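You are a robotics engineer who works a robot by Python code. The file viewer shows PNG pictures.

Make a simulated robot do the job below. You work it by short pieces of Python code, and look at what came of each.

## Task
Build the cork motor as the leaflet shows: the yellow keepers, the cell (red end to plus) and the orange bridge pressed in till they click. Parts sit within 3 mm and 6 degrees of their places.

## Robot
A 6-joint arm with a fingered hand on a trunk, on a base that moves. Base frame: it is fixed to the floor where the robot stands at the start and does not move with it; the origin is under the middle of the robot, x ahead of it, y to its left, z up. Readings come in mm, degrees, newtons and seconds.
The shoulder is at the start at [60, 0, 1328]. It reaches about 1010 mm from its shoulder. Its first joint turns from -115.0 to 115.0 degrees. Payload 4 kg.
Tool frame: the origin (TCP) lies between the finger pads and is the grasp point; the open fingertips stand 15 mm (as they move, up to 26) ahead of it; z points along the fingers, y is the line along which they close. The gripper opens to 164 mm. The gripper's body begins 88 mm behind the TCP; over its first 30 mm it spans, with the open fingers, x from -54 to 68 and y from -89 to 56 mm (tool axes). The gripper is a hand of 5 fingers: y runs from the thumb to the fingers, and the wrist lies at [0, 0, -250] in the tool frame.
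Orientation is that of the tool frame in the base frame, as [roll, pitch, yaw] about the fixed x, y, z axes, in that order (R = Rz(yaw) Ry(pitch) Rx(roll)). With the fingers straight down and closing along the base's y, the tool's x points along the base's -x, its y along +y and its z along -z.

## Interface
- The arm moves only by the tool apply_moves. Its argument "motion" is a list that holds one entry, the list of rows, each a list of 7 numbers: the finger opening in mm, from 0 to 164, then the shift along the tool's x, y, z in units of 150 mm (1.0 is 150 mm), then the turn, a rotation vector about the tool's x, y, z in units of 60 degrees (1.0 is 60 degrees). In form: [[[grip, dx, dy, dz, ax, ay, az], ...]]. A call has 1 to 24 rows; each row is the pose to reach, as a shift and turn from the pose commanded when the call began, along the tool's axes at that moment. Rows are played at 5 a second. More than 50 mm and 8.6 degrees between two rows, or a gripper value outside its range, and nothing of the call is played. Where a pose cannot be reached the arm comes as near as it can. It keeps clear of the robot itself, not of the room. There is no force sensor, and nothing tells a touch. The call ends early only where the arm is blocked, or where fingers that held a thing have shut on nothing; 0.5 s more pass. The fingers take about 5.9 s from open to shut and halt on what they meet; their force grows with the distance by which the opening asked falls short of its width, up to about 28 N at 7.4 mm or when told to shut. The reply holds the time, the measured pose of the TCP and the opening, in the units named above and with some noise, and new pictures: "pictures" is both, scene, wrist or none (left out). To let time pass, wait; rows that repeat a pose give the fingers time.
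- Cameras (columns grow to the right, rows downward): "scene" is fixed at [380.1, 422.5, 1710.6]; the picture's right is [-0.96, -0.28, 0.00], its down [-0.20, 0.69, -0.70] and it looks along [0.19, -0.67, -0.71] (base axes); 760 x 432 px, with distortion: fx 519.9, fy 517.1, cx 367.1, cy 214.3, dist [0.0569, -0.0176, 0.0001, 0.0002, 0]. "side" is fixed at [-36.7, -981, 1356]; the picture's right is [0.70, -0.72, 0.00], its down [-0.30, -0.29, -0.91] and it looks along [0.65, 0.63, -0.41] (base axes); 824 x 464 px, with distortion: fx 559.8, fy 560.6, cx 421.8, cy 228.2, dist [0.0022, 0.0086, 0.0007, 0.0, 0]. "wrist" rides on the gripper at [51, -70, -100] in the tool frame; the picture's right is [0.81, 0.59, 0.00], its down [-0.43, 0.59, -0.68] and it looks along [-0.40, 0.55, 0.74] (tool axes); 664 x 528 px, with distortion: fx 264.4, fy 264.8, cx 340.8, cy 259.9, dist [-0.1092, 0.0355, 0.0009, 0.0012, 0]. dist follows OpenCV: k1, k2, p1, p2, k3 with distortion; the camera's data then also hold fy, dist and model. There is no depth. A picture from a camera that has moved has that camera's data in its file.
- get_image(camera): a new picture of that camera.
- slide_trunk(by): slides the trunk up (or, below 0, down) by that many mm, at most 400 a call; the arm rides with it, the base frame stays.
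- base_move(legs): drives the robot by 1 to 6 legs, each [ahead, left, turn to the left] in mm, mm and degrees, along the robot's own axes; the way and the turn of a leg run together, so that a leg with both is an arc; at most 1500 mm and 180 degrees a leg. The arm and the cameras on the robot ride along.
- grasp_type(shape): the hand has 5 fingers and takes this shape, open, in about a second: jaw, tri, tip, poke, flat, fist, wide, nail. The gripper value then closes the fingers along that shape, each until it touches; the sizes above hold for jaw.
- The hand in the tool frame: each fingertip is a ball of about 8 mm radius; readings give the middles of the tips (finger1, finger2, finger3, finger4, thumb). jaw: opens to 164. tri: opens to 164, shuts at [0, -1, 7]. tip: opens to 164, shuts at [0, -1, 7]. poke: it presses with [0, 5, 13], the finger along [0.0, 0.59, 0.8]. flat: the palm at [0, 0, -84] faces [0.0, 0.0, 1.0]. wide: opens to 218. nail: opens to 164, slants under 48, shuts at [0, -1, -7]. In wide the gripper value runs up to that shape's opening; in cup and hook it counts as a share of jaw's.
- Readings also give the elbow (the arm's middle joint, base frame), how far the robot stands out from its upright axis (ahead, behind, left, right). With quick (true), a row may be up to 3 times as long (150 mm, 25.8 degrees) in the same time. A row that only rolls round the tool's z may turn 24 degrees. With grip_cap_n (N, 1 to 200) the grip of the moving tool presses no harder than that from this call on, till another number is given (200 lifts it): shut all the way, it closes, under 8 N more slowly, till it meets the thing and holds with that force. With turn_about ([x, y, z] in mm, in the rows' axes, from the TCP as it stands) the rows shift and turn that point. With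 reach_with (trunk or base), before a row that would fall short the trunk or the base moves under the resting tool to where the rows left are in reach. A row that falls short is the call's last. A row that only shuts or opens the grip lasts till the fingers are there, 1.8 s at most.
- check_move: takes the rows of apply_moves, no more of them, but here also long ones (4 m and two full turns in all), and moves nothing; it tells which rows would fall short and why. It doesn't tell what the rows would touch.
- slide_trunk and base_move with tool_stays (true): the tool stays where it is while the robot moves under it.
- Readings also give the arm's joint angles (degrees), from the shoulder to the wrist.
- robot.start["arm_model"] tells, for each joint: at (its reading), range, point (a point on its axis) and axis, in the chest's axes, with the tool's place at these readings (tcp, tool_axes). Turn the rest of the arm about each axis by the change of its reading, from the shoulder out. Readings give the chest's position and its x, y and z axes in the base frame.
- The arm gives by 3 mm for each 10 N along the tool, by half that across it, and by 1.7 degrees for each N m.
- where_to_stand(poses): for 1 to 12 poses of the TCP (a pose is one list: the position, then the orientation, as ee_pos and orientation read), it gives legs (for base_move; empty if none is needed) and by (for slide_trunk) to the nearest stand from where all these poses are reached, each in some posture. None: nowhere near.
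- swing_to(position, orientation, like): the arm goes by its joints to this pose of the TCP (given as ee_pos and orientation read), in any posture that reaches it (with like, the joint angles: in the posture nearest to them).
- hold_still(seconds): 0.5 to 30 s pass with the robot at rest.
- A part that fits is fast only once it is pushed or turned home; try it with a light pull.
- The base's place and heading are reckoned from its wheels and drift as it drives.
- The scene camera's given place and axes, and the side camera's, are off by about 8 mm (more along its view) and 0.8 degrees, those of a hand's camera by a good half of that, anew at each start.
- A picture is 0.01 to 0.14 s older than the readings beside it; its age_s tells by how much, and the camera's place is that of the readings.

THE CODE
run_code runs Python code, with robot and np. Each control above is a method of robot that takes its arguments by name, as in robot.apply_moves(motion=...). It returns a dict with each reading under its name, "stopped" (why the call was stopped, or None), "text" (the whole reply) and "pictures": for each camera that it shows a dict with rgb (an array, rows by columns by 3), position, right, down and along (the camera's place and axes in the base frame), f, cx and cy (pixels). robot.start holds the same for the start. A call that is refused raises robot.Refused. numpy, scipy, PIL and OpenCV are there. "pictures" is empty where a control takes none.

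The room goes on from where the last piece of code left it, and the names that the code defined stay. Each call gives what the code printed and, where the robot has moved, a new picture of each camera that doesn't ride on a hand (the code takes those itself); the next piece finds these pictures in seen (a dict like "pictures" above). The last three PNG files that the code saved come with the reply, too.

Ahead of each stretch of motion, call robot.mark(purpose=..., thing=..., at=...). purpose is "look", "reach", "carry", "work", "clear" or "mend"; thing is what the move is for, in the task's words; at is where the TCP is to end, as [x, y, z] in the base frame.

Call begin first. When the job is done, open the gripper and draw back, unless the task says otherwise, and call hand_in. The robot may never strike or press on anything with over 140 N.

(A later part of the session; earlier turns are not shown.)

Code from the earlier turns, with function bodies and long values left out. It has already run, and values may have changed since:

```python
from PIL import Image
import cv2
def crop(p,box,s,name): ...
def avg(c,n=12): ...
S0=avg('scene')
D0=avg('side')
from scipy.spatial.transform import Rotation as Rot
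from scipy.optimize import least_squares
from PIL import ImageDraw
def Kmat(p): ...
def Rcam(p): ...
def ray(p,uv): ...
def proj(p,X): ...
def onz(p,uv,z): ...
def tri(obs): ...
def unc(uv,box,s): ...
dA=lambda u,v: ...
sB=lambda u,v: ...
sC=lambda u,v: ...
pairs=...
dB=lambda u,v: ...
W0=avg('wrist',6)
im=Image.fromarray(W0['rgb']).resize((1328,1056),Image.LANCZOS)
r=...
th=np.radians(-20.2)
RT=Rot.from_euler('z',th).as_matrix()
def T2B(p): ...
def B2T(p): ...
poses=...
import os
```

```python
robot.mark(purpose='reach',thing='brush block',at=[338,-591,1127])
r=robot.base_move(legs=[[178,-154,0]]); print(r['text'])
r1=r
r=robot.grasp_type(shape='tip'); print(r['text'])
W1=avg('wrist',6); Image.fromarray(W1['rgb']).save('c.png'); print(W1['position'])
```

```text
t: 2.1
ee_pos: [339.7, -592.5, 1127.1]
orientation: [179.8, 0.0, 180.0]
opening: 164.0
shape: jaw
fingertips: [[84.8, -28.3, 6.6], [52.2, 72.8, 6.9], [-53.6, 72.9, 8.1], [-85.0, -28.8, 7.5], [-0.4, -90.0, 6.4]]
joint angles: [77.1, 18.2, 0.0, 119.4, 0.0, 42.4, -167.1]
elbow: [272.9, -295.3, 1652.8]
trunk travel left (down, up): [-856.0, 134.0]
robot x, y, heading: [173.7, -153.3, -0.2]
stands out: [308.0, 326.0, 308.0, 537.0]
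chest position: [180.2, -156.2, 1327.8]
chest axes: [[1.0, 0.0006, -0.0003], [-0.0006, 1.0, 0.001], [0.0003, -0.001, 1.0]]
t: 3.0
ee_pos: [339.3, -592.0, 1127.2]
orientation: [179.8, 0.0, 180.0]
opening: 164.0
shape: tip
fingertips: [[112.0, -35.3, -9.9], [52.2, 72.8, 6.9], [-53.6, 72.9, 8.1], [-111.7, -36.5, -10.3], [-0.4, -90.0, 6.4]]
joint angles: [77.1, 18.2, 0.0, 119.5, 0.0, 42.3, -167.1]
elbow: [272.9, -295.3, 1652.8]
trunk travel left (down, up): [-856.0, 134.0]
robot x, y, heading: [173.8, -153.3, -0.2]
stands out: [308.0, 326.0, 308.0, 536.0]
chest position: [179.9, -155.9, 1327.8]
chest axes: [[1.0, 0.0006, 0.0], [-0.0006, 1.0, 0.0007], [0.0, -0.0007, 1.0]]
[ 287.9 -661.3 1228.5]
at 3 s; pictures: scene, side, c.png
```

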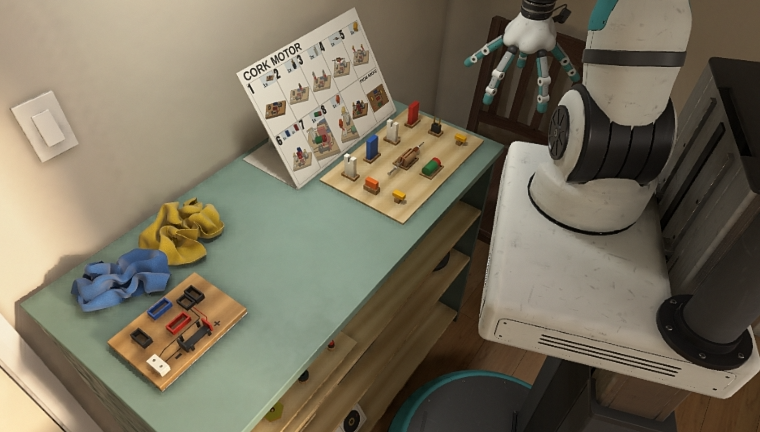

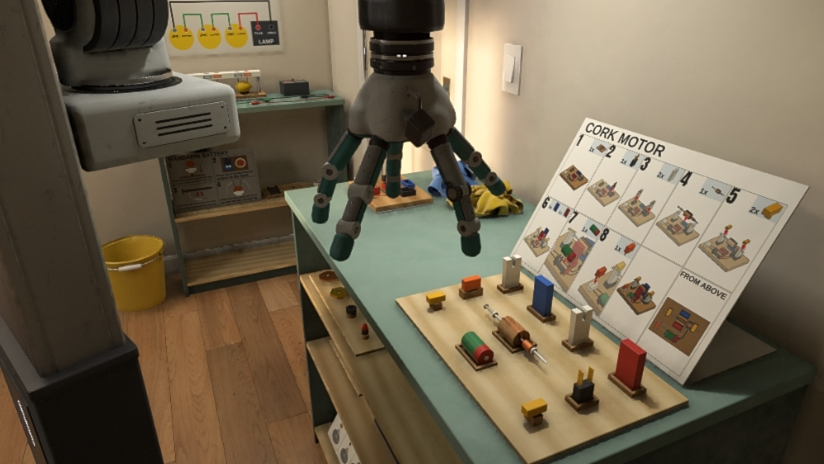

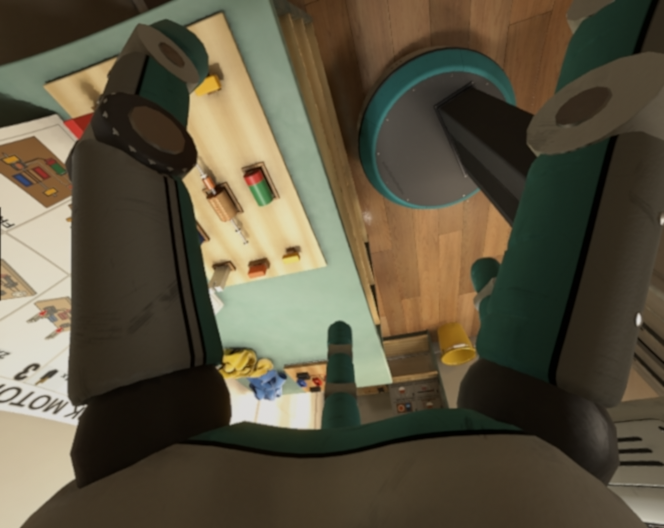

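```python
from scipy.spatial.transform import Slerp
RD=np.diag([-1.,1,-1])
def RE(ax,d): return Rot.from_euler(ax,d,degrees=True).as_matrix()
def Rt(psi=0,ta=0,tb=0):
    # table frame; psi yaw; tb: turn about table b (positive: wrist leans to +a); ta: turn about table a (positive: wrist leans to -b)
    return RE('x',ta)@RE('y',tb)@RE('z',psi)@RD
cmd={'p':B2T([339.4,-591.8,1127.5]),'R':RT.T@RE('z',0.03)@RD,'g':164.}
LOG=[]
def meas(r): return B2T(r['ee_pos']), RT.T@Rot.from_euler('xyz',r['orientation'],degrees=True).as_matrix()
def rv(R): return np.degrees(Rot.from_matrix(R).as_rotvec())
def mkrows(poses):
    rows=[]
    for p,R,g in poses:
        rows.append([float(g)]+[float(x) for x in cmd['R'].T@(np.array(p)-cmd['p'])/150]+[float(x) for x in rv(cmd['R'].T@R)/60])
    return rows
def play(poses,**kw):
    global last
    r=robot.apply_moves(motion=[mkrows(poses)],**kw)
    cmd.update(p=np.array(poses[-1][0],float),R=poses[-1][1],g=poses[-1][2]); last=r
    p,R=meas(r); LOG.append((dict(cmd),r))
    print('t',r['t'],'stopped',r['stopped'],'cmd',cmd['p'],'meas-cmd',p-cmd['p'],rv(R@cmd['R'].T),'open',r['opening'])
    print('  tips',[r['fingertips'][i] for i in (1,2,4)],'q',r['joint angles'],'chestz',r['chest position'][2])
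    if r['stopped']: print(r['text'])
    return r
def path(wps,R=None,g=None,vmax=45,acc=18,rad=40,rspan=(0,1),gspan=(0,0),nmin=1):
    pts=[cmd['p']]+[np.array(w,float) for w in wps]; R=cmd['R'] if R is None else R; g=cmd['g'] if g is None else g
    d=[pts[0]]
    for i in range(1,len(pts)-1):
        a,b,c=pts[i-1:i+2]; ra=rad[i-1] if np.ndim(rad) else rad
        r1,r2=(ra if np.ndim(ra) else (ra,ra))
        l1=np.linalg.norm(a-b); l2=np.linalg.norm(c-b)
        s=b+(a-b)/l1*min(r1,l1*(1 if i==1 else .5)); e=b+(c-b)/l2*min(r2,l2*(1 if i==len(pts)-2 else .5))
        for t in np.linspace(0,1,15): d.append((1-t)**2*s+2*t*(1-t)*b+t*t*e)
    d.append(pts[-1]); d=np.array(d); s=np.r_[0,np.cumsum(np.linalg.norm(np.diff(d,axis=0),axis=1)+1e-9)]; L=s[-1]
    sl=Slerp([0,1],Rot.from_matrix([cmd['R'],R])); ang=np.linalg.norm(rv(R@cmd['R'].T))
    for n in range(nmin,80):
        k=np.arange(n); v=np.minimum(vmax,np.minimum((k+.6)*acc,(n-k-.4)*acc))
        if v.sum()<L: continue
        u=np.cumsum(v)/v.sum(); w=np.clip((u-rspan[0])/(rspan[1]-rspan[0]),0,1)
        if np.diff(np.r_[0,w]).max()*ang<8.3: break
    wg=np.clip((u-gspan[0])/max(1e-6,gspan[1]-gspan[0]),0,1)
    return [(np.array([np.interp(ui*L,s,d[:,j]) for j in range(3)]),sl(min(1,wi)).as_matrix(),cmd['g']+(g-cmd['g'])*gi) for ui,wi,gi in zip(u,w,wg)]
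def toT(p):
    q=dict(p)
    for k in ['position','right','down','along']: q[k]=B2T(p[k])
    return q
V={}
def snap(name,n=6,fixed=True):
    v={'w':toT(avg('wrist',n)),'cmd':dict(cmd),'meas':meas(last),'tips':np.array(last['fingertips']),'q':last['joint angles'],'open':last['opening']}
    if fixed: v['s']=toT(avg('scene',n)); v['d']=toT(avg('side',n))
    V[name]=v; return v
last=r
V['v1']={'w':toT(W1),'cmd':dict(cmd),'meas':meas(r),'tips':np.array(r['fingertips']),'s':toT(avg('scene',8)),'d':toT(avg('side',8))}
ps=path([(738,-513,975)],Rt(0),g=44,vmax=20,acc=8)
print(len(ps), robot.check_move(motion=[mkrows(ps)])['text'])
robot.mark(purpose='reach',thing='brush block',at=[float(x) for x in T2B((742,-510,880))])
play(ps); v=snap('v2')
Image.fromarray(v['w']['rgb']).resize((1328,1056),Image.LANCZOS).save('c.png')
print(last['fingertips'])
```

```text
16 every row is in reach
fingertips at the last pose, as now bent (base frame): [[398.0, -730.0, 985.0], [491.0, -648.0, 968.0], [591.0, -685.0, 968.0], [609.0, -808.0, 985.0], [485.0, -820.0, 968.0]]
t 7.4 stopped None cmd [ 738. -513.  975.] meas-cmd [-0.08  0.59 -0.2 ] [0.  0.1 0. ] open 43.1
  tips [[18.0, 23.8, 7.5], [-17.9, 24.3, 6.5], [0.3, -30.1, 6.9]] q [64.6, 59.0, 0.0, 74.5, -0.2, 46.5, -134.3] chestz 1326.9
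[[113.2, -36.8, -10.8], [18.0, 23.8, 7.5], [-17.9, 24.3, 6.5], [-112.3, -36.1, -11.6], [0.3, -30.1, 6.9]]
at 7 s; pictures: scene, side, c.png
```

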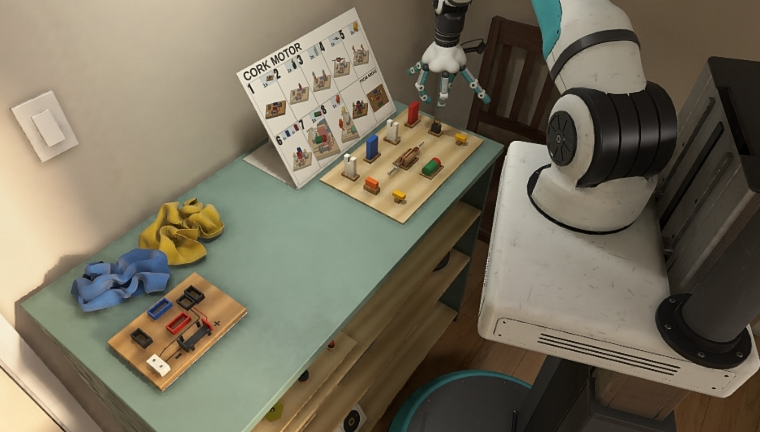

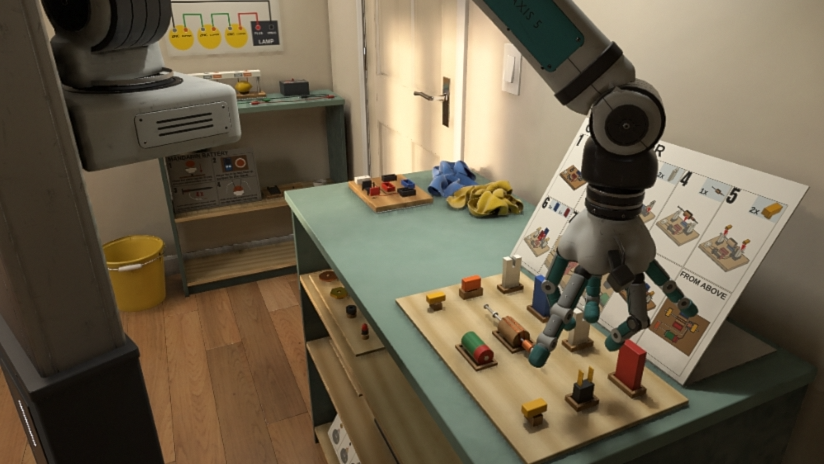

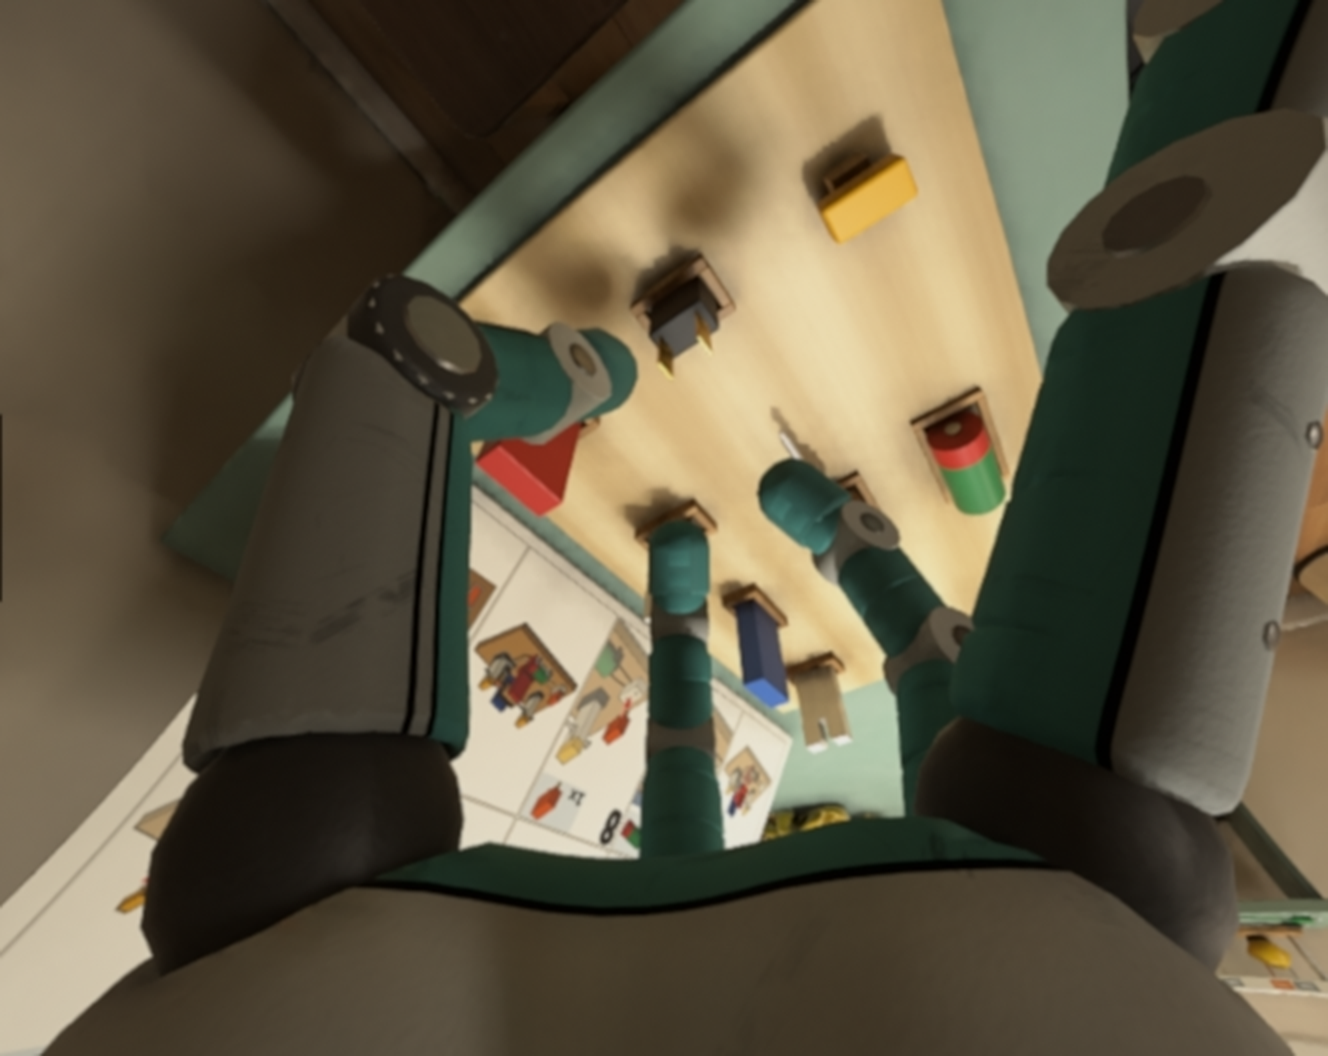

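```python
def show(p,box,s,name,pts=None,lines=None,gamma=1.0,grid=0,ret=False):
    a=p['f32'] if 'f32' in p else p['rgb'].astype(np.float32)
    box=[int(b) for b in box]
    a=np.pad(a,((200,200),(200,200),(0,0)))[box[1]+200:box[3]+200,box[0]+200:box[2]+200]
    a=cv2.resize(a,None,fx=s,fy=s,interpolation=cv2.INTER_CUBIC)
    im=Image.fromarray((255*np.clip(a/255,0,1)**gamma).astype(np.uint8)); d=ImageDraw.Draw(im)
    f=lambda u:((u[0]-box[0]+.5)*s-.5,(u[1]-box[1]+.5)*s-.5)
    if grid:
        for x in range(-(-box[0]//grid)*grid,box[2],grid): X=f((x,0))[0]; d.line([X,0,X,8],fill='cyan'); d.text((X+2,8),str(x),fill='cyan')
        for y in range(-(-box[1]//grid)*grid,box[3],grid): Y=f((0,y))[1]; d.line([0,Y,8,Y],fill='cyan'); d.text((10,Y-5),str(y),fill='cyan')
    for U,c,rr in (pts or []):
        for u in np.reshape(U,(-1,2)):
            x,y=f(u); d.ellipse([x-rr,y-rr,x+rr,y+rr],fill=c)
    for U,c in (lines or []): d.line([f(u) for u in U],fill=c,width=1)
    if ret: return im
    im.save(name)
def sphere_sil(p,c,r,n=40):
    v=c-p['position']; D=np.linalg.norm(v); v/=D; e1=np.cross(v,[0.1,0.2,1]); e1/=np.linalg.norm(e1); e2=np.cross(v,e1)
    t=np.linspace(0,2*np.pi,n)[:,None]; rr=r*D/np.sqrt(D*D-r*r)
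    return proj(p,c+rr*(np.cos(t)*e1+np.sin(t)*e2))
v=V['v2']; tw=v['cmd']['p']+v['tips']@v['cmd']['R'].T
show(v['w'],(260,70,480,330),4.5,'a.png',lines=[(sphere_sil(v['w'],t,8),'red') for t in tw[[1,2,4]]],gamma=.8,grid=20)
show(v['d'],(510,200,710,430),5,'b.png',lines=[(sphere_sil(v['d'],t,8),'red') for t in tw],gamma=.65,grid=20)
show(v['s'],(395,40,500,150),8,'c.png',lines=[(sphere_sil(v['s'],t,8),'red') for t in tw],gamma=.8,grid=20)
```

```text
at 7 s; pictures: a.png, b.png, c.png
```

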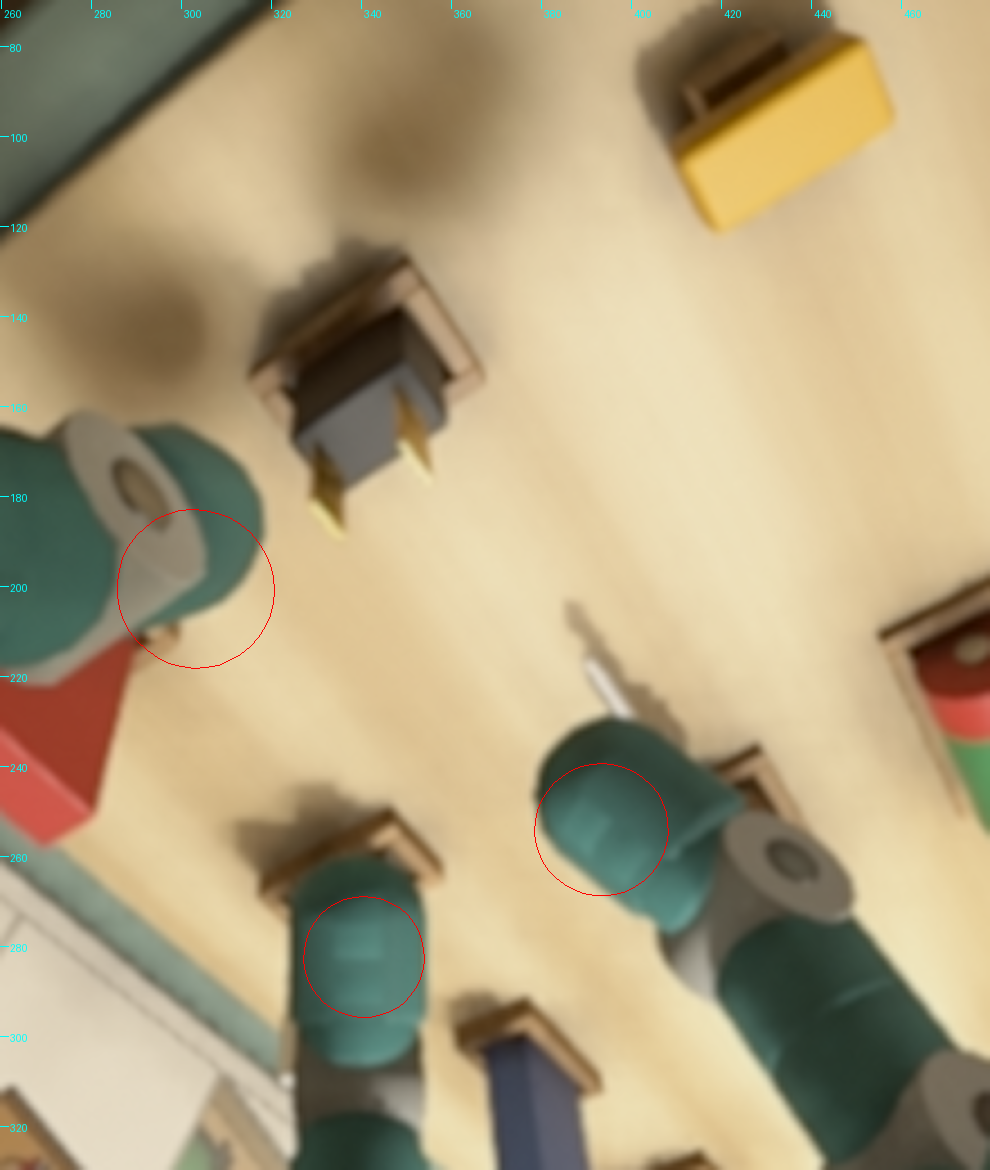

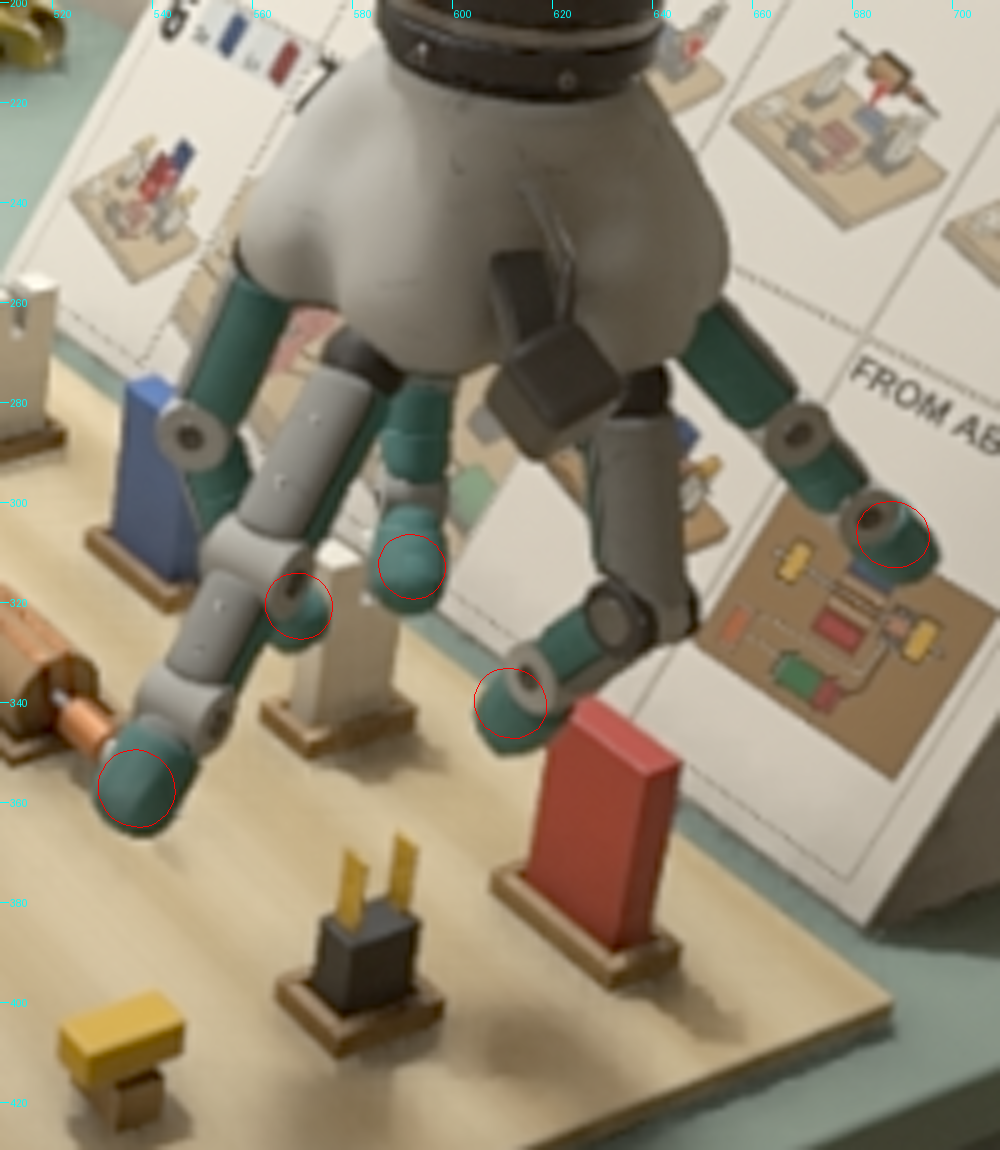

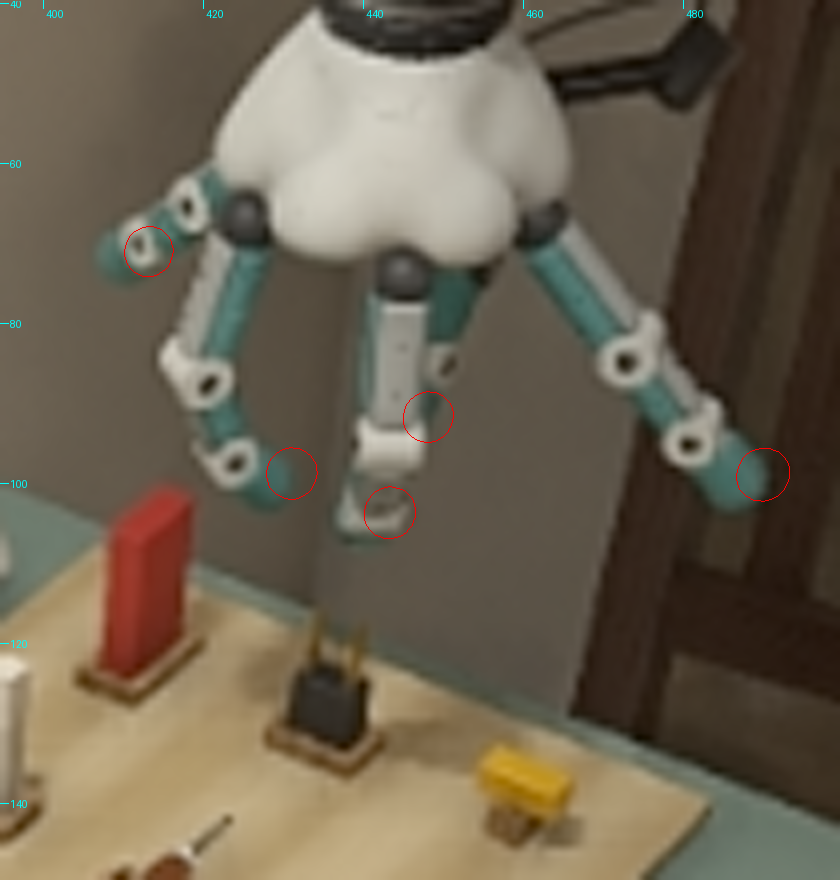

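```python
src=r'''
from scipy.ndimage import map_coordinates, gaussian_filter1d
class PD(dict):
    rec=None
    def __getitem__(s,k):
        if s.rec is not None: s.rec.add(k)
        return dict.__getitem__(s,k)
if 'X' not in globals() or not isinstance(X,dict): X=PD(); PR={}; BL={}; OBJ={}
def par(k,v,s,force=True):
    if force or k not in X: X[k]=float(v); PR[k]=(float(v),float(s))
def par6(k,v,st,sr,force=True):
    st=np.broadcast_to(st,3); sr=np.broadcast_to(sr,3)
    for i,(n,s) in enumerate(zip(['x','y','z','rx','ry','rz'],list(st)+list(sr))): par(k+'.'+n,v[i],s,force)
def rod(d): return cv2.Rodrigues(np.radians(np.array(d,float)))[0]
def g6(k): return np.array([X[k+'.x'],X[k+'.y'],X[k+'.z']]), rod([X[k+'.rx'],X[k+'.ry'],X[k+'.rz']])
def v6(k): return np.array([X[k+'.'+n] for n in ['x','y','z','rx','ry','rz']])
def mul(A,B): return A[0]+A[1]@B[0], A[1]@B[1]
def inv(A): return -A[1].T@A[0], A[1].T
def tool(vn):
    t,R=g6('t_'+vn); c=V[vn]['base']; return c[0]+t, R@c[1]
def cam(vn,c):
    p=V[vn][c]; q={k:p[k] for k in ['f','fy','cx','cy','dist','f32']}
    if c=='w':
        t,R=g6('he'); o,Rc=mul(tool(vn),(HE0[0]+t,R@HE0[1]))
    else:
        t,R=g6('c'+c); o=C0[c][0]+t; Rc=R@C0[c][1]
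    q['position']=o; q['R']=Rc; return q
def Rcam(p):
    if 'R' in p: return p['R']
    u,s,vt=np.linalg.svd(np.array([p['right'],p['down'],p['along']]).T); return u@vt
def addview(vn,st=.35,sr=.08):
    v=V[vn]; w=v['w']; pw,Rw=mul((w['position'],Rcam(w)),inv(HE0)); v['wpose']=(pw,Rw)
    v['base']=((v['meas'][0]+pw)/2,Rot.from_matrix([v['meas'][1],Rw]).mean().as_matrix())
    par6('t_'+vn,[0]*6,st,sr)
def box(F,x,y,z0,z1,sx,sy): return ('box',F[0]+F[1]@np.array([x,y,(z0+z1)/2]),F[1],np.array([sx/2,sy/2,(z1-z0)/2]))
def frame(F,x,y,z0,z1,sx,sy,w): return ('frame',F[0]+F[1]@np.array([x,y,(z0+z1)/2]),F[1],np.array([sx/2+w,sy/2+w,(z1-z0)/2]),w)
def cyl(F,x,z,y0,y1,r): return ('cyl',F[0]+F[1]@np.array([x,(y0+y1)/2,z]),F[1],np.array([r,abs(y1-y0)/2,r]))
RYZ=np.array([[1.,0,0],[0,0,-1],[0,1,0]])
def cylz(F,x,y,z0,z1,r): return ('cyl',F[0]+F[1]@np.array([x,y,(z0+z1)/2]),F[1]@RYZ,np.array([r,abs(z1-z0)/2,r]))
NS=12
def _bx():
    Pp=[];Tt=[]
    for a in range(3):
        for s1 in(-1,1):
            for s2 in(-1,1):
                for t in np.linspace(-.92,.92,NS):
                    p=np.zeros(3);p[a]=t;p[(a+1)%3]=s1;p[(a+2)%3]=s2;Pp.append(p);Tt.append(np.eye(3)[a])
    return np.array(Pp),np.array(Tt)
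BXP,BXT=_bx(); CA=np.arange(36)*np.pi/18; TS=np.linspace(-.92,.92,NS)
def samples(pr,o):
    k,c,R,h=pr[:4]
    if k=='box': L=BXP*h; T=BXT
    elif k=='frame': L=np.r_[BXP*h,BXP*(h-[pr[4],pr[4],0])]; T=np.r_[BXT,BXT]
    else:
        ol=(o-c)@R; a0=np.arctan2(ol[2],ol[0]); da=np.arccos(min(1,h[0]/np.hypot(ol[0],ol[2])))
        L=[np.c_[h[0]*np.cos(CA),np.full(36,s*h[1]),h[0]*np.sin(CA)] for s in(-1,1)]+[np.c_[np.full(NS,h[0]*np.cos(a)),TS*h[1],np.full(NS,h[0]*np.sin(a))] for a in(a0-da,a0+da)]
        L=np.concatenate(L); t=np.c_[-np.sin(CA),0*CA,np.cos(CA)]; T=np.r_[t,t,np.tile([0,1.,0],(2*NS,1))]
    return c+L@R.T, T@R.T
def solids(pr):
    if pr[0]!='frame': return [pr]
    k,c,R,h,w=pr
    return [('box',c+s*R[:,0]*(h[0]-w/2),R,np.array([w/2,h[1],h[2]])) for s in(-1,1)]+[('box',c+s*R[:,1]*(h[1]-w/2),R,np.array([h[0],w/2,h[2]])) for s in(-1,1)]
def hidden(Pw,o,prims):
    H=np.zeros(len(Pw),bool)
    for pr0 in prims:
        for k,c,R,h in solids(pr0):
            h=np.abs(h)-.03; ol=(o-c)@R; d=(Pw-o)@R+1e-12
            t1=(-h-ol)/d; t2=(h-ol)/d; lo=np.minimum(t1,t2).max(1); hi=np.maximum(t1,t2).min(1)
            if k=='cyl':
                A=d[:,0]**2+d[:,2]**2; B=ol[0]*d[:,0]+ol[2]*d[:,2]; C=ol[0]**2+ol[2]**2-h[0]**2; D=B*B-A*C; s=np.sqrt(np.maximum(D,0))
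                lo=np.maximum(lo,(-B-s)/A); hi=np.minimum(hi,(-B+s)/A)
            H|=(lo<hi)&(lo<1)&(hi>0)
    return H
FANG=np.radians([-18,54,126,198,-90])
FK={'base':np.array([46,-84.]),'L':(51,29,15.5),'k':.6}
def fingerpts(tips):
    out=[]
    for t,a in zip(tips,FANG):
        e=np.array([np.cos(a),np.sin(a),0]); tg=np.array([t@e,t[2]])
        def f(q):
            an=np.cumsum([q[0],-q[1],-q[1]*FK['k']]); return FK['base']+np.r_[[[0,0]],np.cumsum(np.c_[np.sin(an),np.cos(an)]*np.array(FK['L'])[:,None],0)]
        q=least_squares(lambda q:f(q)[-1]-tg,[.2,.7],bounds=([-2,0],[2,2])).x
        out.append(np.array([e*r+[0,0,z] for r,z in f(q)]))
    return out
def handballs(tips):
    B=[]
    for J in fingerpts(tips):
        for i in range(3):
            for t in np.linspace(0,1,[9,6,4][i]): B.append(np.r_[J[i]*(1-t)+J[i+1]*t,[11,9.5,9][i]])
        B+= [np.r_[J[1],14],np.r_[J[2],11.5]]
    return np.array(B)
def handhid(vn,Pw,o,pad=1.5):
    v=V[vn]
    if 'tips' not in v: return np.zeros(len(Pw),bool)
    if 'balls' not in v: v['balls']=handballs(v['tips'])
    t,R=tool(vn); B=v['balls']
    if np.linalg.norm(o-t)>200: B=np.r_[B,[[0,0,-105,58],[0,0,-150,50],[0,0,-200,55],[0,0,-250,60],[58,-80,-105,25]]]
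    C=t+B[:,:3]@R.T-o; d=Pw-o; L=np.linalg.norm(d,axis=1); d=d/L[:,None]
    s=np.clip(d@C.T,0,L[:,None]); D2=(C**2).sum(1)[None]-2*s*(d@C.T)+s*s
    return (D2<(B[:,3]+pad)**2).any(1)
def prims(vn,o): return OBJ[o](vn)
def allprims(vn): return [p for o in OBJ for p in prims(vn,o)]
def objsamples(vn,o,pos):
    s=[samples(p,pos) for p in prims(vn,o)]
    return np.concatenate([a for a,b in s]),np.concatenate([b for a,b in s])
def visible(vn,c,o,p,AP):
    Pw,T=objsamples(vn,o,p['position']); Xc=(Pw-p['position'])@p['R']
    ok=(Xc[:,2]>20)&(np.hypot(Xc[:,0],Xc[:,1])<1.6*Xc[:,2]); U=proj(p,Pw); h,w=p['f32'].shape[:2]
    ok&=(U[:,0]>6)&(U[:,0]<w-6)&(U[:,1]>6)&(U[:,1]<(400 if c=='w' else h-6))
    if ok.any():
        i=np.where(ok)[0]; ok[i]=~hidden(Pw[i],p['position'],AP)&~handhid(vn,Pw[i],p['position'])
    return Pw,T,U,ok
GAM=1.0
def match(vn,c,objs,rng=2.5,thr=5,sig=.35):
    p=cam(vn,c); AP=allprims(vn); im=255*(p['f32']/255)**GAM
    for o in objs:
        BL.pop((vn,c,o),None)
        Pw,T,U,ok=visible(vn,c,o,p,AP); idx=np.where(ok)[0]
        if len(idx)==0: continue
        t=proj(p,Pw[idx]+.1*T[idx])-U[idx]; t/=np.linalg.norm(t,axis=1)[:,None]; N=np.c_[-t[:,1],t[:,0]]; U=U[idx]
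        dU=U[None]-U[:,None]; dn=np.abs((dU*N[:,None]).sum(2)); dt=np.abs((dU*t[:,None]).sum(2)); pa=np.abs(t@t.T)
        crowd=((dn>.3)&(dn<2.3)&(dt<2.0)&((idx[None]//NS)!=(idx[:,None]//NS))&(np.abs(idx[None]-idx[:,None])>3)).any(1)
        s=np.arange(-rng-1,rng+1.01,.125); Q=U[:,None]+s[None,:,None]*N[:,None]
        pr=np.stack([np.mean([map_coordinates(im[...,ch],[(Q+k*t[:,None])[...,1],(Q+k*t[:,None])[...,0]],order=1) for k in(-.8,-.27,.27,.8)],0) for ch in range(3)],-1)
        g=np.linalg.norm(gaussian_filter1d(pr,3.5,axis=1,order=1,mode='nearest'),axis=2)*8
        pk=np.zeros_like(g,bool); pk[:,1:-1]=(g[:,1:-1]>g[:,:-2])&(g[:,1:-1]>=g[:,2:]); pk&=np.abs(s)<=rng
        sc=np.where(pk,g**.7*np.exp(-.5*(s/(rng*.7))**2),0); j=sc.argmax(1); gj=g[np.arange(len(j)),j]
        good=(sc.max(1)>0)&(gj>thr)&~crowd
        if not good.any(): continue
        dens=(np.linalg.norm(dU,axis=2)<2.5).sum(1)
        M=(U+s[j][:,None]*N)[good]; W=(1/(sig*np.sqrt(1+(14/np.maximum(gj,1))**2))/np.sqrt(dens))[good]
        def f(vn=vn,c=c,o=o,ii=idx[good],M=M,N=N[good],W=W):
            p=cam(vn,c); return ((proj(p,objsamples(vn,o,p['position'])[0][ii])-M)*N).sum(1)*W
        f.M=M; f.W=W; BL[(vn,c,o)]=f
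def ptobs(key,vn,c,fn,uv,sig=.7):
    BL[(vn,c,'pt',key)]=lambda:(proj(cam(vn,c),fn())-np.array(uv))/sig
def solve(it=3,free=None,sel=None,cc=2.0,verbose=True):
    global COV,KEYS
    blocks=[]
    for k,f in BL.items():
        if sel and not sel(k): continue
        X.rec=set(); f(); d=X.rec; X.rec=None
        d=[x for x in d if PR[x][1]>0 and (free is None or free(x))]
        if d: blocks.append((k,f,d))
    KEYS=sorted({x for b in blocks for x in b[2]}); ix={k:i for i,k in enumerate(KEYS)}
    for _ in range(it):
        w=np.array([1/PR[k][1]**2 for k in KEYS]); H=np.diag(w); g=w*np.array([X[k]-PR[k][0] for k in KEYS]); rs=[]
        for k,f,d in blocks:
            r=f(); J=np.zeros((len(r),len(d))); rs.append(r)
            for j,x in enumerate(d):
                x0=X[x]; X[x]=x0+1e-3; J[:,j]=(f()-r)/1e-3; X[x]=x0
            ww=1/(1+(r/cc)**2) if hasattr(f,'M') else 1/np.sqrt(1+(r/3)**2); ii=[ix[x] for x in d]
            H[np.ix_(ii,ii)]+=J.T@(J*ww[:,None]); g[ii]+=J.T@(r*ww)
        dx=-np.linalg.solve(H,g)
        for k,e in zip(KEYS,dx): X[k]=X[k]+e
    COV=np.linalg.inv(H); rs=np.concatenate(rs)
    if verbose: print('n',len(rs),'med',round(np.median(np.abs(rs)),2),'step',round(np.abs(dx).max(),3))
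def rep(*pre):
    sd=dict(zip(KEYS,np.sqrt(np.diag(COV))))
    for p in pre: print(p,' '.join('%s=%.2f(%.2f)'%(k[len(p)+1:],X[k],sd.get(k,0)) for k in X if k.startswith(p+'.') and PR[k][1]>0))
def overlay(vn,c,bx,s,name,objs=None,gamma=.8,ret=False,m=False):
    p=cam(vn,c); AP=allprims(vn); L=[];pts=[]
    for o in (OBJ if objs is None else objs):
        Pw,T,U,ok=visible(vn,c,o,p,AP)
        L+=[(U[i:i+2],(0,255,255)) for i in range(len(U)-1) if ok[i] and ok[i+1] and i//NS==(i+1)//NS]
        if m and (vn,c,o) in BL: pts.append((BL[(vn,c,o)].M,'magenta',1))
    return show(p,bx,s,name,lines=L,pts=pts,gamma=gamma,grid=20,ret=ret)
def around(vn,c,Pw,hw,hh=None):
    u=proj(cam(vn,c),np.array(Pw,float)).round().astype(int); hh=hh or hw; return (u[0]-hw,u[1]-hh,u[0]+hw,u[1]+hh)
def hcat(ims,name):
    o=Image.new('RGB',(sum(i.width for i in ims),max(i.height for i in ims))); x=0
    for i in ims: o.paste(i,(x,0)); x+=i.width
    o.save(name)
'''
open('fit.py','w').write(src); exec(src)
for vn in ['v1','v2']:
    v=V[vn]; t,R=mul(inv(v['meas']),(v['w']['position'],Rcam(v['w']))); print(t,R.T.ravel()*100)
    t,R=mul(inv((v['cmd']['p'],v['cmd']['R'])),(v['w']['position'],Rcam(v['w']))); print(t,R.T.ravel()*100)
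w=toT(W0); t,R=mul(inv(meas(robot.start)),(w['position'],Rcam(w))); print(t,R.T.ravel()*100)
show(V['v1']['w'],(30,0,400,410),3,'a.png',grid=20)
```

```text
[  51.4   -68.95 -101.54] [ 80.95  58.71  -0.   -43.29  59.69 -67.55 -39.66  54.68  73.73]
[  51.54  -69.47 -101.  ] [ 80.92  58.76  -0.21 -43.32  59.43 -67.76 -39.69  54.92  73.54]
[  50.52  -70.52 -100.71] [ 80.99  58.66   0.02 -43.15  59.6  -67.71 -39.74  54.83  73.58]
[  50.42  -69.94 -100.6 ] [ 80.99  58.66  -0.12 -43.27  59.6  -67.64 -39.61  54.83  73.65]
[  51.3   -69.82 -100.42] [ 80.97  58.68  -0.02 -43.29  59.72 -67.53 -39.61  54.69  73.76]
at 7 s; pictures: a.png
```

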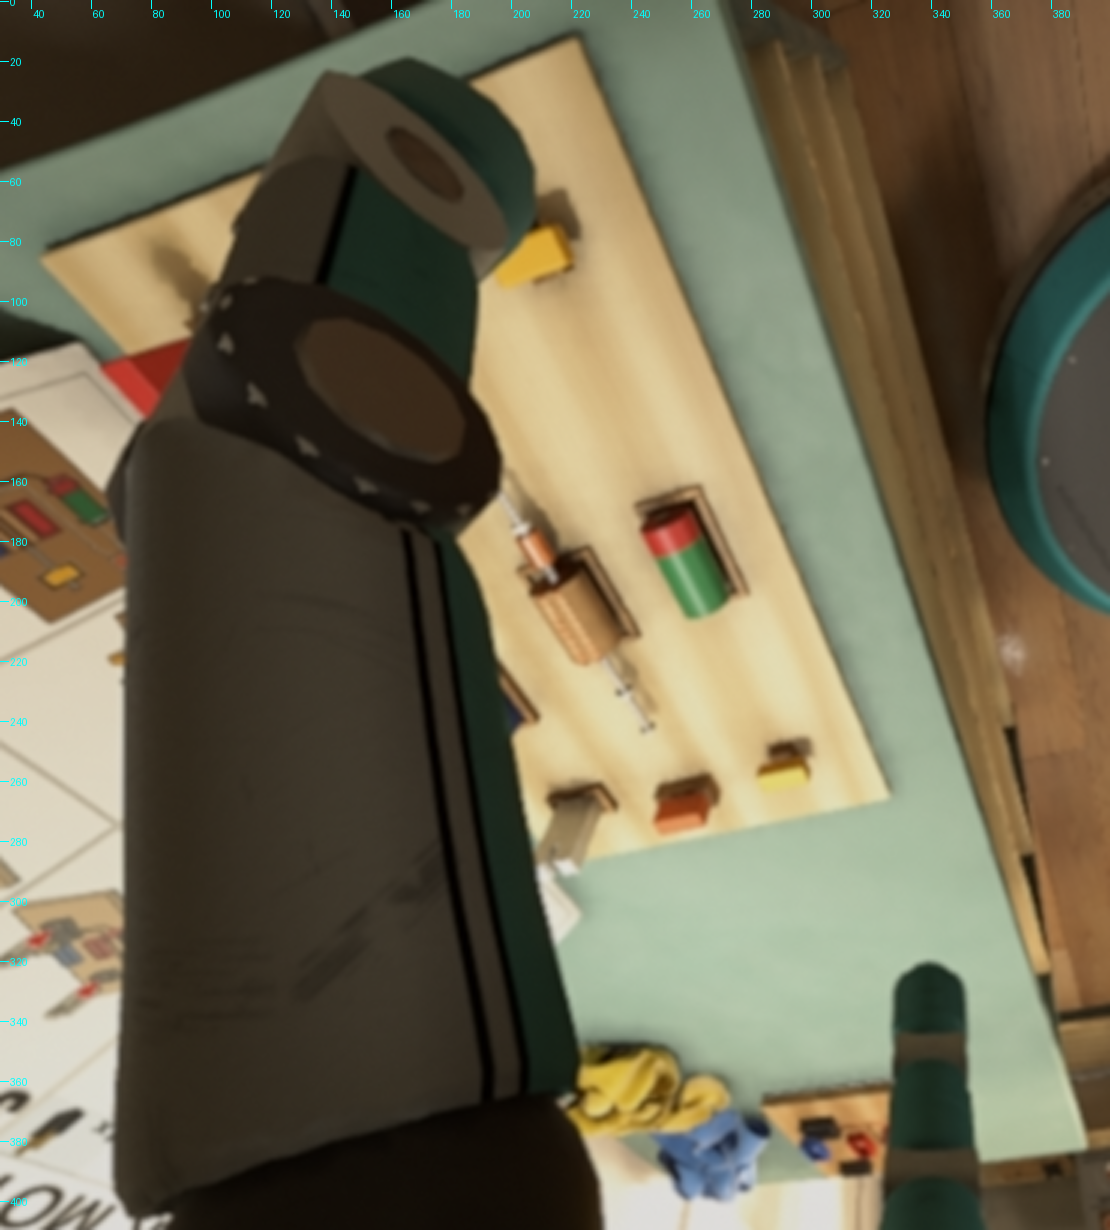

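```python
u_,s_,vt_=np.linalg.svd(np.array([[80.97,58.68,0],[-43.25,59.67,-67.6],[-39.67,54.73,73.69]]).T); HE0=(np.array([50.9,-70.0,-100.4]),u_@vt_)
C0={c:(V['v2'][c]['position'],Rcam(V['v2'][c])) for c in 'sd'}
V['v0']={'s':toT(S0),'d':toT(D0)}
par6('he',[0]*6,4,.5); par6('cs',[0]*6,10,.9); par6('cd',[0]*6,10,.9)
addview('v1'); addview('v2')
def setd(pre,s=1.5,**kw):
    for k,v in kw.items(): par(pre+'.'+k,*(v if isinstance(v,tuple) else (v,s)))
par6('tray',[744,-371,851,0,0,0],20,[.1,.1,2]); setd('dtray',10,sx=245,sy=395,h=(4,1))
par6('board',[811,302,861,0,0,0],20,[.1,.1,3]); setd('dboard',3,sx=150,sy=200,h=12)
def corner(o,i,j): 
    return lambda: mul(g6(o),(np.array([i*X['d'+o+'.sx']/2,j*X['d'+o+'.sy']/2,0]),np.eye(3)))[0]
w1=lambda u,v:unc((u,v),(30,0),3); w2=lambda u,v:unc((u,v),(260,70),4.5); w2f=lambda u,v:unc((u,v),(0,0),2)
d2=lambda u,v:unc((u,v),(510,200),5); s2=lambda u,v:unc((u,v),(395,40),8)
def multi(key,fn,obs,sig=.7):
    for vn,c,uv in obs: ptobs(key,vn,c,fn,uv,sig)
def freept(key,obs,sig=.7):
    p0=tri([(cam(vn,c),uv) for vn,c,uv in obs])[0]
    for n,x in zip('xyz',p0): par('p_'+key+'.'+n,x,50)
    multi(key,lambda:np.array([X['p_'+key+'.'+n] for n in 'xyz']),obs,sig)
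multi('tFL',corner('tray',-1,1),[('v0','d',dA(25,314)),('v0','s',sB(652,968)),('v1','w',w1(890,797))])
multi('tBR',corner('tray',1,-1),[('v0','d',dA(1343,767)),('v1','w',w1(40,257))])
multi('tFR',corner('tray',-1,-1),[('v0','s',sB(1216,385)),('v1','w',w1(577,36))])
multi('tBL',corner('tray',1,1),[('v0','s',sB(68,661))])
for k,(i,j) in {'bFR':(-1,-1),'bBR':(1,-1),'bFL':(-1,1),'bBL':(1,1)}.items(): multi(k,corner('board',i,j),[('v0','d',pairs[k][0]),('v0','s',pairs[k][1])])
multi('bBR',corner('board',1,-1),[('v1','w',w1(762,1107))])
for k,ex in {'k1':[('v1','w',w1(783,777))],'k2':[('v2','w',w2(789,136))],'bridge':[('v1','w',w1(681,821))],'postA':[('v1','w',w1(558,865)),('v2','w',w2f(829,742))],'blue':[('v2','w',w2f(769,692))],'postB':[],'red':[],'tip':[('v2','w',w2(586,655))],'head':[('v1','w',w1(646,729))],'leafTL':[],'leafTR':[]}.items():
    freept(k,[('v0','d',pairs[k][0]),('v0','s',pairs[k][1])]+ex)
freept('bl1',[('v2','d',d2(356,854)),('v2','s',s2(362,627)),('v2','w',w2(414,458))])
freept('bl2',[('v2','d',d2(406,839)),('v2','s',s2(319,611)),('v2','w',w2(326,518))])
freept('nc',[('v2','d',d2(337,1036)),('v2','w',w2(408,259))])
freept('cellbtn',[('v0','d',dA(435,577)),('v2','w',w2f(952,428))])
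tipf=lambda vn,i:(lambda: mul(tool(vn),(V[vn]['tips'][i],np.eye(3)))[0])
multi('tip0',tipf('v2',0),[('v2','d',d2(138,795)),('v2','s',s2(735,480))],1.)
multi('tip1',tipf('v2',1),[('v2','d',d2(295,616))],1.); multi('tip2',tipf('v2',2),[('v2','d',d2(407,577)),('v2','s',s2(263,481))],1.)
multi('tip3',tipf('v2',3),[('v2','d',d2(903,547)),('v2','s',s2(122,258))],1.); multi('tip4',tipf('v2',4),[('v2','d',d2(513,716))],1.)
multi('tip1',tipf('v2',1),[('v2','w',w2(611,788))],2.); multi('tip2',tipf('v2',2),[('v2','w',w2(358,921))],2.); multi('tip4',tipf('v2',4),[('v2','w',w2(176,517))],2.)
solve(6); rep('he','cs','cd','tray','dtray','board','dboard','t_v1','t_v2')
for k in X:
    if k.startswith('p_') and k.endswith('.x'): print(k[:-2],mul(inv(g6('tray')),(np.array([X[k[:-1]+n] for n in 'xyz']),np.eye(3)))[0])
for k,f in BL.items():
    if np.abs(f()).max()>1.5: print(k,f())
def intool(vn,obs): 
    p,e=tri([(cam(vn,c),uv) for c,uv in obs]); return mul(inv(tool(vn)),(p,np.eye(3)))[0],np.abs(e).max().round(1)
for n,i,obs in [('thPIP',4,[('d',d2(612,620)),('w',w2f(444,333)),('s',s2(446,363))]),('thDIP',4,[('d',d2(528,677)),('w',w2f(582,358))]),('f2PIP',1,[('d',d2(188,437)),('w',w2f(962,637))]),('f2DIP',1,[('d',d2(292,585)),('w',w2f(871,522))])]:
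    p,e=intool('v2',obs); a=FANG[i]; print(n,p,e,'rad,lat',p[:2]@[np.cos(a),np.sin(a)],p[:2]@[-np.sin(a),np.cos(a)])
```

```text
n 136 med 0.22 step 0.0
he x=-4.80(0.80) y=6.51(0.92) z=1.62(1.19) rx=-0.42(0.19) ry=0.19(0.20) rz=-0.17(0.23)
cs x=-3.96(6.18) y=4.75(6.11) z=1.67(6.46) rx=-0.24(0.25) ry=0.13(0.32) rz=-0.16(0.25)
cd x=0.74(3.06) y=1.56(2.45) z=-4.69(3.42) rx=0.23(0.21) ry=-0.43(0.25) rz=0.07(0.23)
tray x=742.60(1.28) y=-371.89(1.39) z=856.04(1.48) rx=-0.02(0.10) ry=-0.02(0.10) rz=-0.65(0.26)
dtray sx=248.82(1.36) sy=387.94(1.73) h=4.00(0.00)
board x=807.98(3.39) y=301.15(3.53) z=866.16(2.98) rx=0.01(0.10) ry=0.00(0.10) rz=-0.27(0.35)
dboard sx=148.57(1.25) sy=198.91(1.35) h=12.00(0.00)
t_v1 x=0.05(0.34) y=0.02(0.34) z=-0.02(0.35) rx=0.00(0.08) ry=-0.00(0.08) rz=-0.01(0.08)
t_v2 x=-0.04(0.34) y=-0.02(0.34) z=0.02(0.35) rx=0.01(0.08) ry=0.01(0.08) rz=0.01(0.08)
p_k1 [-75.14 139.65  25.73]
p_k2 [ -79.95 -139.74   25.2 ]
p_bridge [ -3.96 149.71  35.3 ]
p_postA [ 69.23 139.76  62.72]
p_blue [69.19 50.51 64.8 ]
p_postB [ 69.38 -39.13  62.82]
p_red [  69.94 -139.89   64.14]
p_tip [-10.1  -70.35  15.91]
p_head [-9.41 88.87 15.97]
p_leafTL [291.44 251.64 259.5 ]
p_leafTR [ 290.63 -168.54  260.11]
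p_bl1 [ -12.93 -140.03   53.48]
p_bl2 [   3.34 -139.49   52.72]
p_nc [ -22.28 -152.51    9.55]
p_cellbtn [-77.22 -24.39  13.59]
('v2', 'd', 'pt', 'tip3') [-1.69  0.14]
thPIP [ -1.83 -51.15 -18.1 ] 21.3 rad,lat 51.14687561290327 -1.834554998462639
thDIP [  8.05 -40.02 -11.99] 0.4 rad,lat 40.02328207973733 8.054626596607134
f2PIP [ 40.99  43.99 -37.58] 0.4 rad,lat 59.681550356058075 -7.3075948008612075
f2DIP [ 35.05  13.12 -18.41] 11.6 rad,lat 31.214383868993508 -20.64146693228388
at 7 s; pictures: none, as the robot has not moved
```

```python
setd('dbr',sx=22,sy=16,h=28,bx=(8.1,1),bw=8,bh=53,bt=(1.2,.2))
setd('dpost',sx=26,sy=14,h=62,sw=(5,1),sd=(12,2))
setd('dmag',sx=12,sy=36,h=64)
setd('dkeep',sx=32,sy=14,h=9,tx=(4.5,1),ty=(10,3),th=(7,3))
setd('dbridge',sx=34,sy=12,h=20,px=(9.5,.5),pr=(2,.3),pl=(11,3))
setd('dcell',r=13,l=48,red=14)
setd('drot',r=(15,1.5),l=(40,2),sr=(2,.3),s0=(-80,3),s1=(79,3),cr=(6.5,1),c0=(-48,3),c1=(-30,3),kr=(4.5,1),k0=(-50,3),k1=(50,3),kw=(2,.5))
setd('dnest',w=(3,.7),h=(8,2),cl=(1,1),hc=(5,1.5),hk=(14,2),kx=(14,2),ky=(17,3),hb=(14,2),bx=(38,3),by=(16,3))
def m_brush(F): return [box(F,0,0,0,X['dbr.h'],X['dbr.sx'],X['dbr.sy'])]+[box(F,s*X['dbr.bx'],0,X['dbr.h'],X['dbr.bh'],X['dbr.bt'],X['dbr.bw']) for s in(-1,1)]
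def m_post(F):
    sx,sy,h,sw,sd=[X['dpost.'+k] for k in['sx','sy','h','sw','sd']]
    return [box(F,0,0,0,h-sd,sx,sy)]+[box(F,s*(sx+sw)/4,0,h-sd,h,(sx-sw)/2,sy) for s in(-1,1)]
def m_mag(F): return [box(F,0,0,0,X['dmag.h'],X['dmag.sx'],X['dmag.sy'])]
def m_keep(F): return [box(F,0,0,0,X['dkeep.h'],X['dkeep.sx'],X['dkeep.sy'])]
def m_bridge(F): return [box(F,0,0,0,X['dbridge.h'],X['dbridge.sx'],X['dbridge.sy'])]
def m_cell(F): l=X['dcell.l']/2; return [cyl(F,0,0,-l,-l+X['dcell.red'],X['dcell.r']),cyl(F,0,0,-l+X['dcell.red'],l,X['dcell.r'])]
def m_rot(F):
    g=lambda k:X['drot.'+k]
    return [cyl(F,0,0,-g('l')/2,g('l')/2,g('r')),cyl(F,0,0,g('s0'),g('k0'),g('sr')),cyl(F,0,0,g('l')/2,g('s1'),g('sr')),cyl(F,0,0,g('c0'),g('c1'),g('cr'))]+[cyl(F,0,0,g(k)-g('kw')/2,g(k)+g('kw')/2,g('kr')) for k in('k0','k1')]
MOD={'brush':m_brush,'postA':m_post,'postB':m_post,'blue':m_mag,'red':m_mag,'k1':m_keep,'k2':m_keep,'bridge':m_bridge,'cell':m_cell,'rotor':m_rot}
init={'brush':(-5,-140,0),'postA':(69.3,139.8,0),'postB':(69.4,-39.3,0),'blue':(69.3,50.4,0),'red':(69.9,-139.9,0),'k1':(-75.1,139.7,16.3),'k2':(-80,-139.8,16.3),'bridge':(-4,149.7,15.3),'cell':(-77.2,-0.4,13.4),'rotor':(-9.8,9.7,15.8)}
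for k,p in init.items(): par6('T'+k,list(p)+[0,0,0],[2,2,0 if p[2]==0 else 2],[0,0,.5])
STATE={k:('tray','T'+k) for k in MOD}
for vn in V: V[vn]['state']=dict(STATE)
def ppose(vn,k):
    w,key=V[vn]['state'][k]
    return mul(tool(vn) if w=='hand' else g6(w),g6(key) if w!='hand' else (g6(key)[0],g6(key)[1]@HR[key]))
HR={}
for k in MOD: OBJ[k]=lambda vn,k=k:MOD[k](ppose(vn,k))
OBJ['tray']=lambda vn:[box(g6('tray'),0,0,-X['dtray.h'],0,X['dtray.sx'],X['dtray.sy'])]
for k,p in init.items(): setd('N'+k,2,x=p[0],y=p[1])
def nest(k):
    F=g6('tray'); x,y=X['N'+k+'.x'],X['N'+k+'.y']; g=lambda n:X['dnest.'+n]
    if k in('k1','k2'): return [box(F,x,y,0,g('hk'),g('kx'),g('ky'))]
    if k=='bridge': return [box(F,x,y,0,g('hb'),g('bx'),g('by'))]
    if k in('cell','rotor'): return [frame(F,x,y,0,g('hc'),X['N'+k+'.sx'],X['N'+k+'.sy'],g('w'))]
    d={'brush':'dbr','postA':'dpost','postB':'dpost'}.get(k,'dmag')
    return [frame(F,x,y,0,g('h'),X[d+'.sx']+2*g('cl'),X[d+'.sy']+2*g('cl'),g('w'))]
setd('Ncell',3,sx=24,sy=50); setd('Nrotor',3,sx=28,sy=42)
for k in MOD: OBJ['n'+k]=lambda vn,k=k:nest(k)
TR=list(OBJ)
overlay('v2','w',(230,60,520,390),4,'a.png'); overlay('v0','d',(410,240,670,440),5,'b.png')
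```

```text
at 7 s; pictures: a.png, b.png
```

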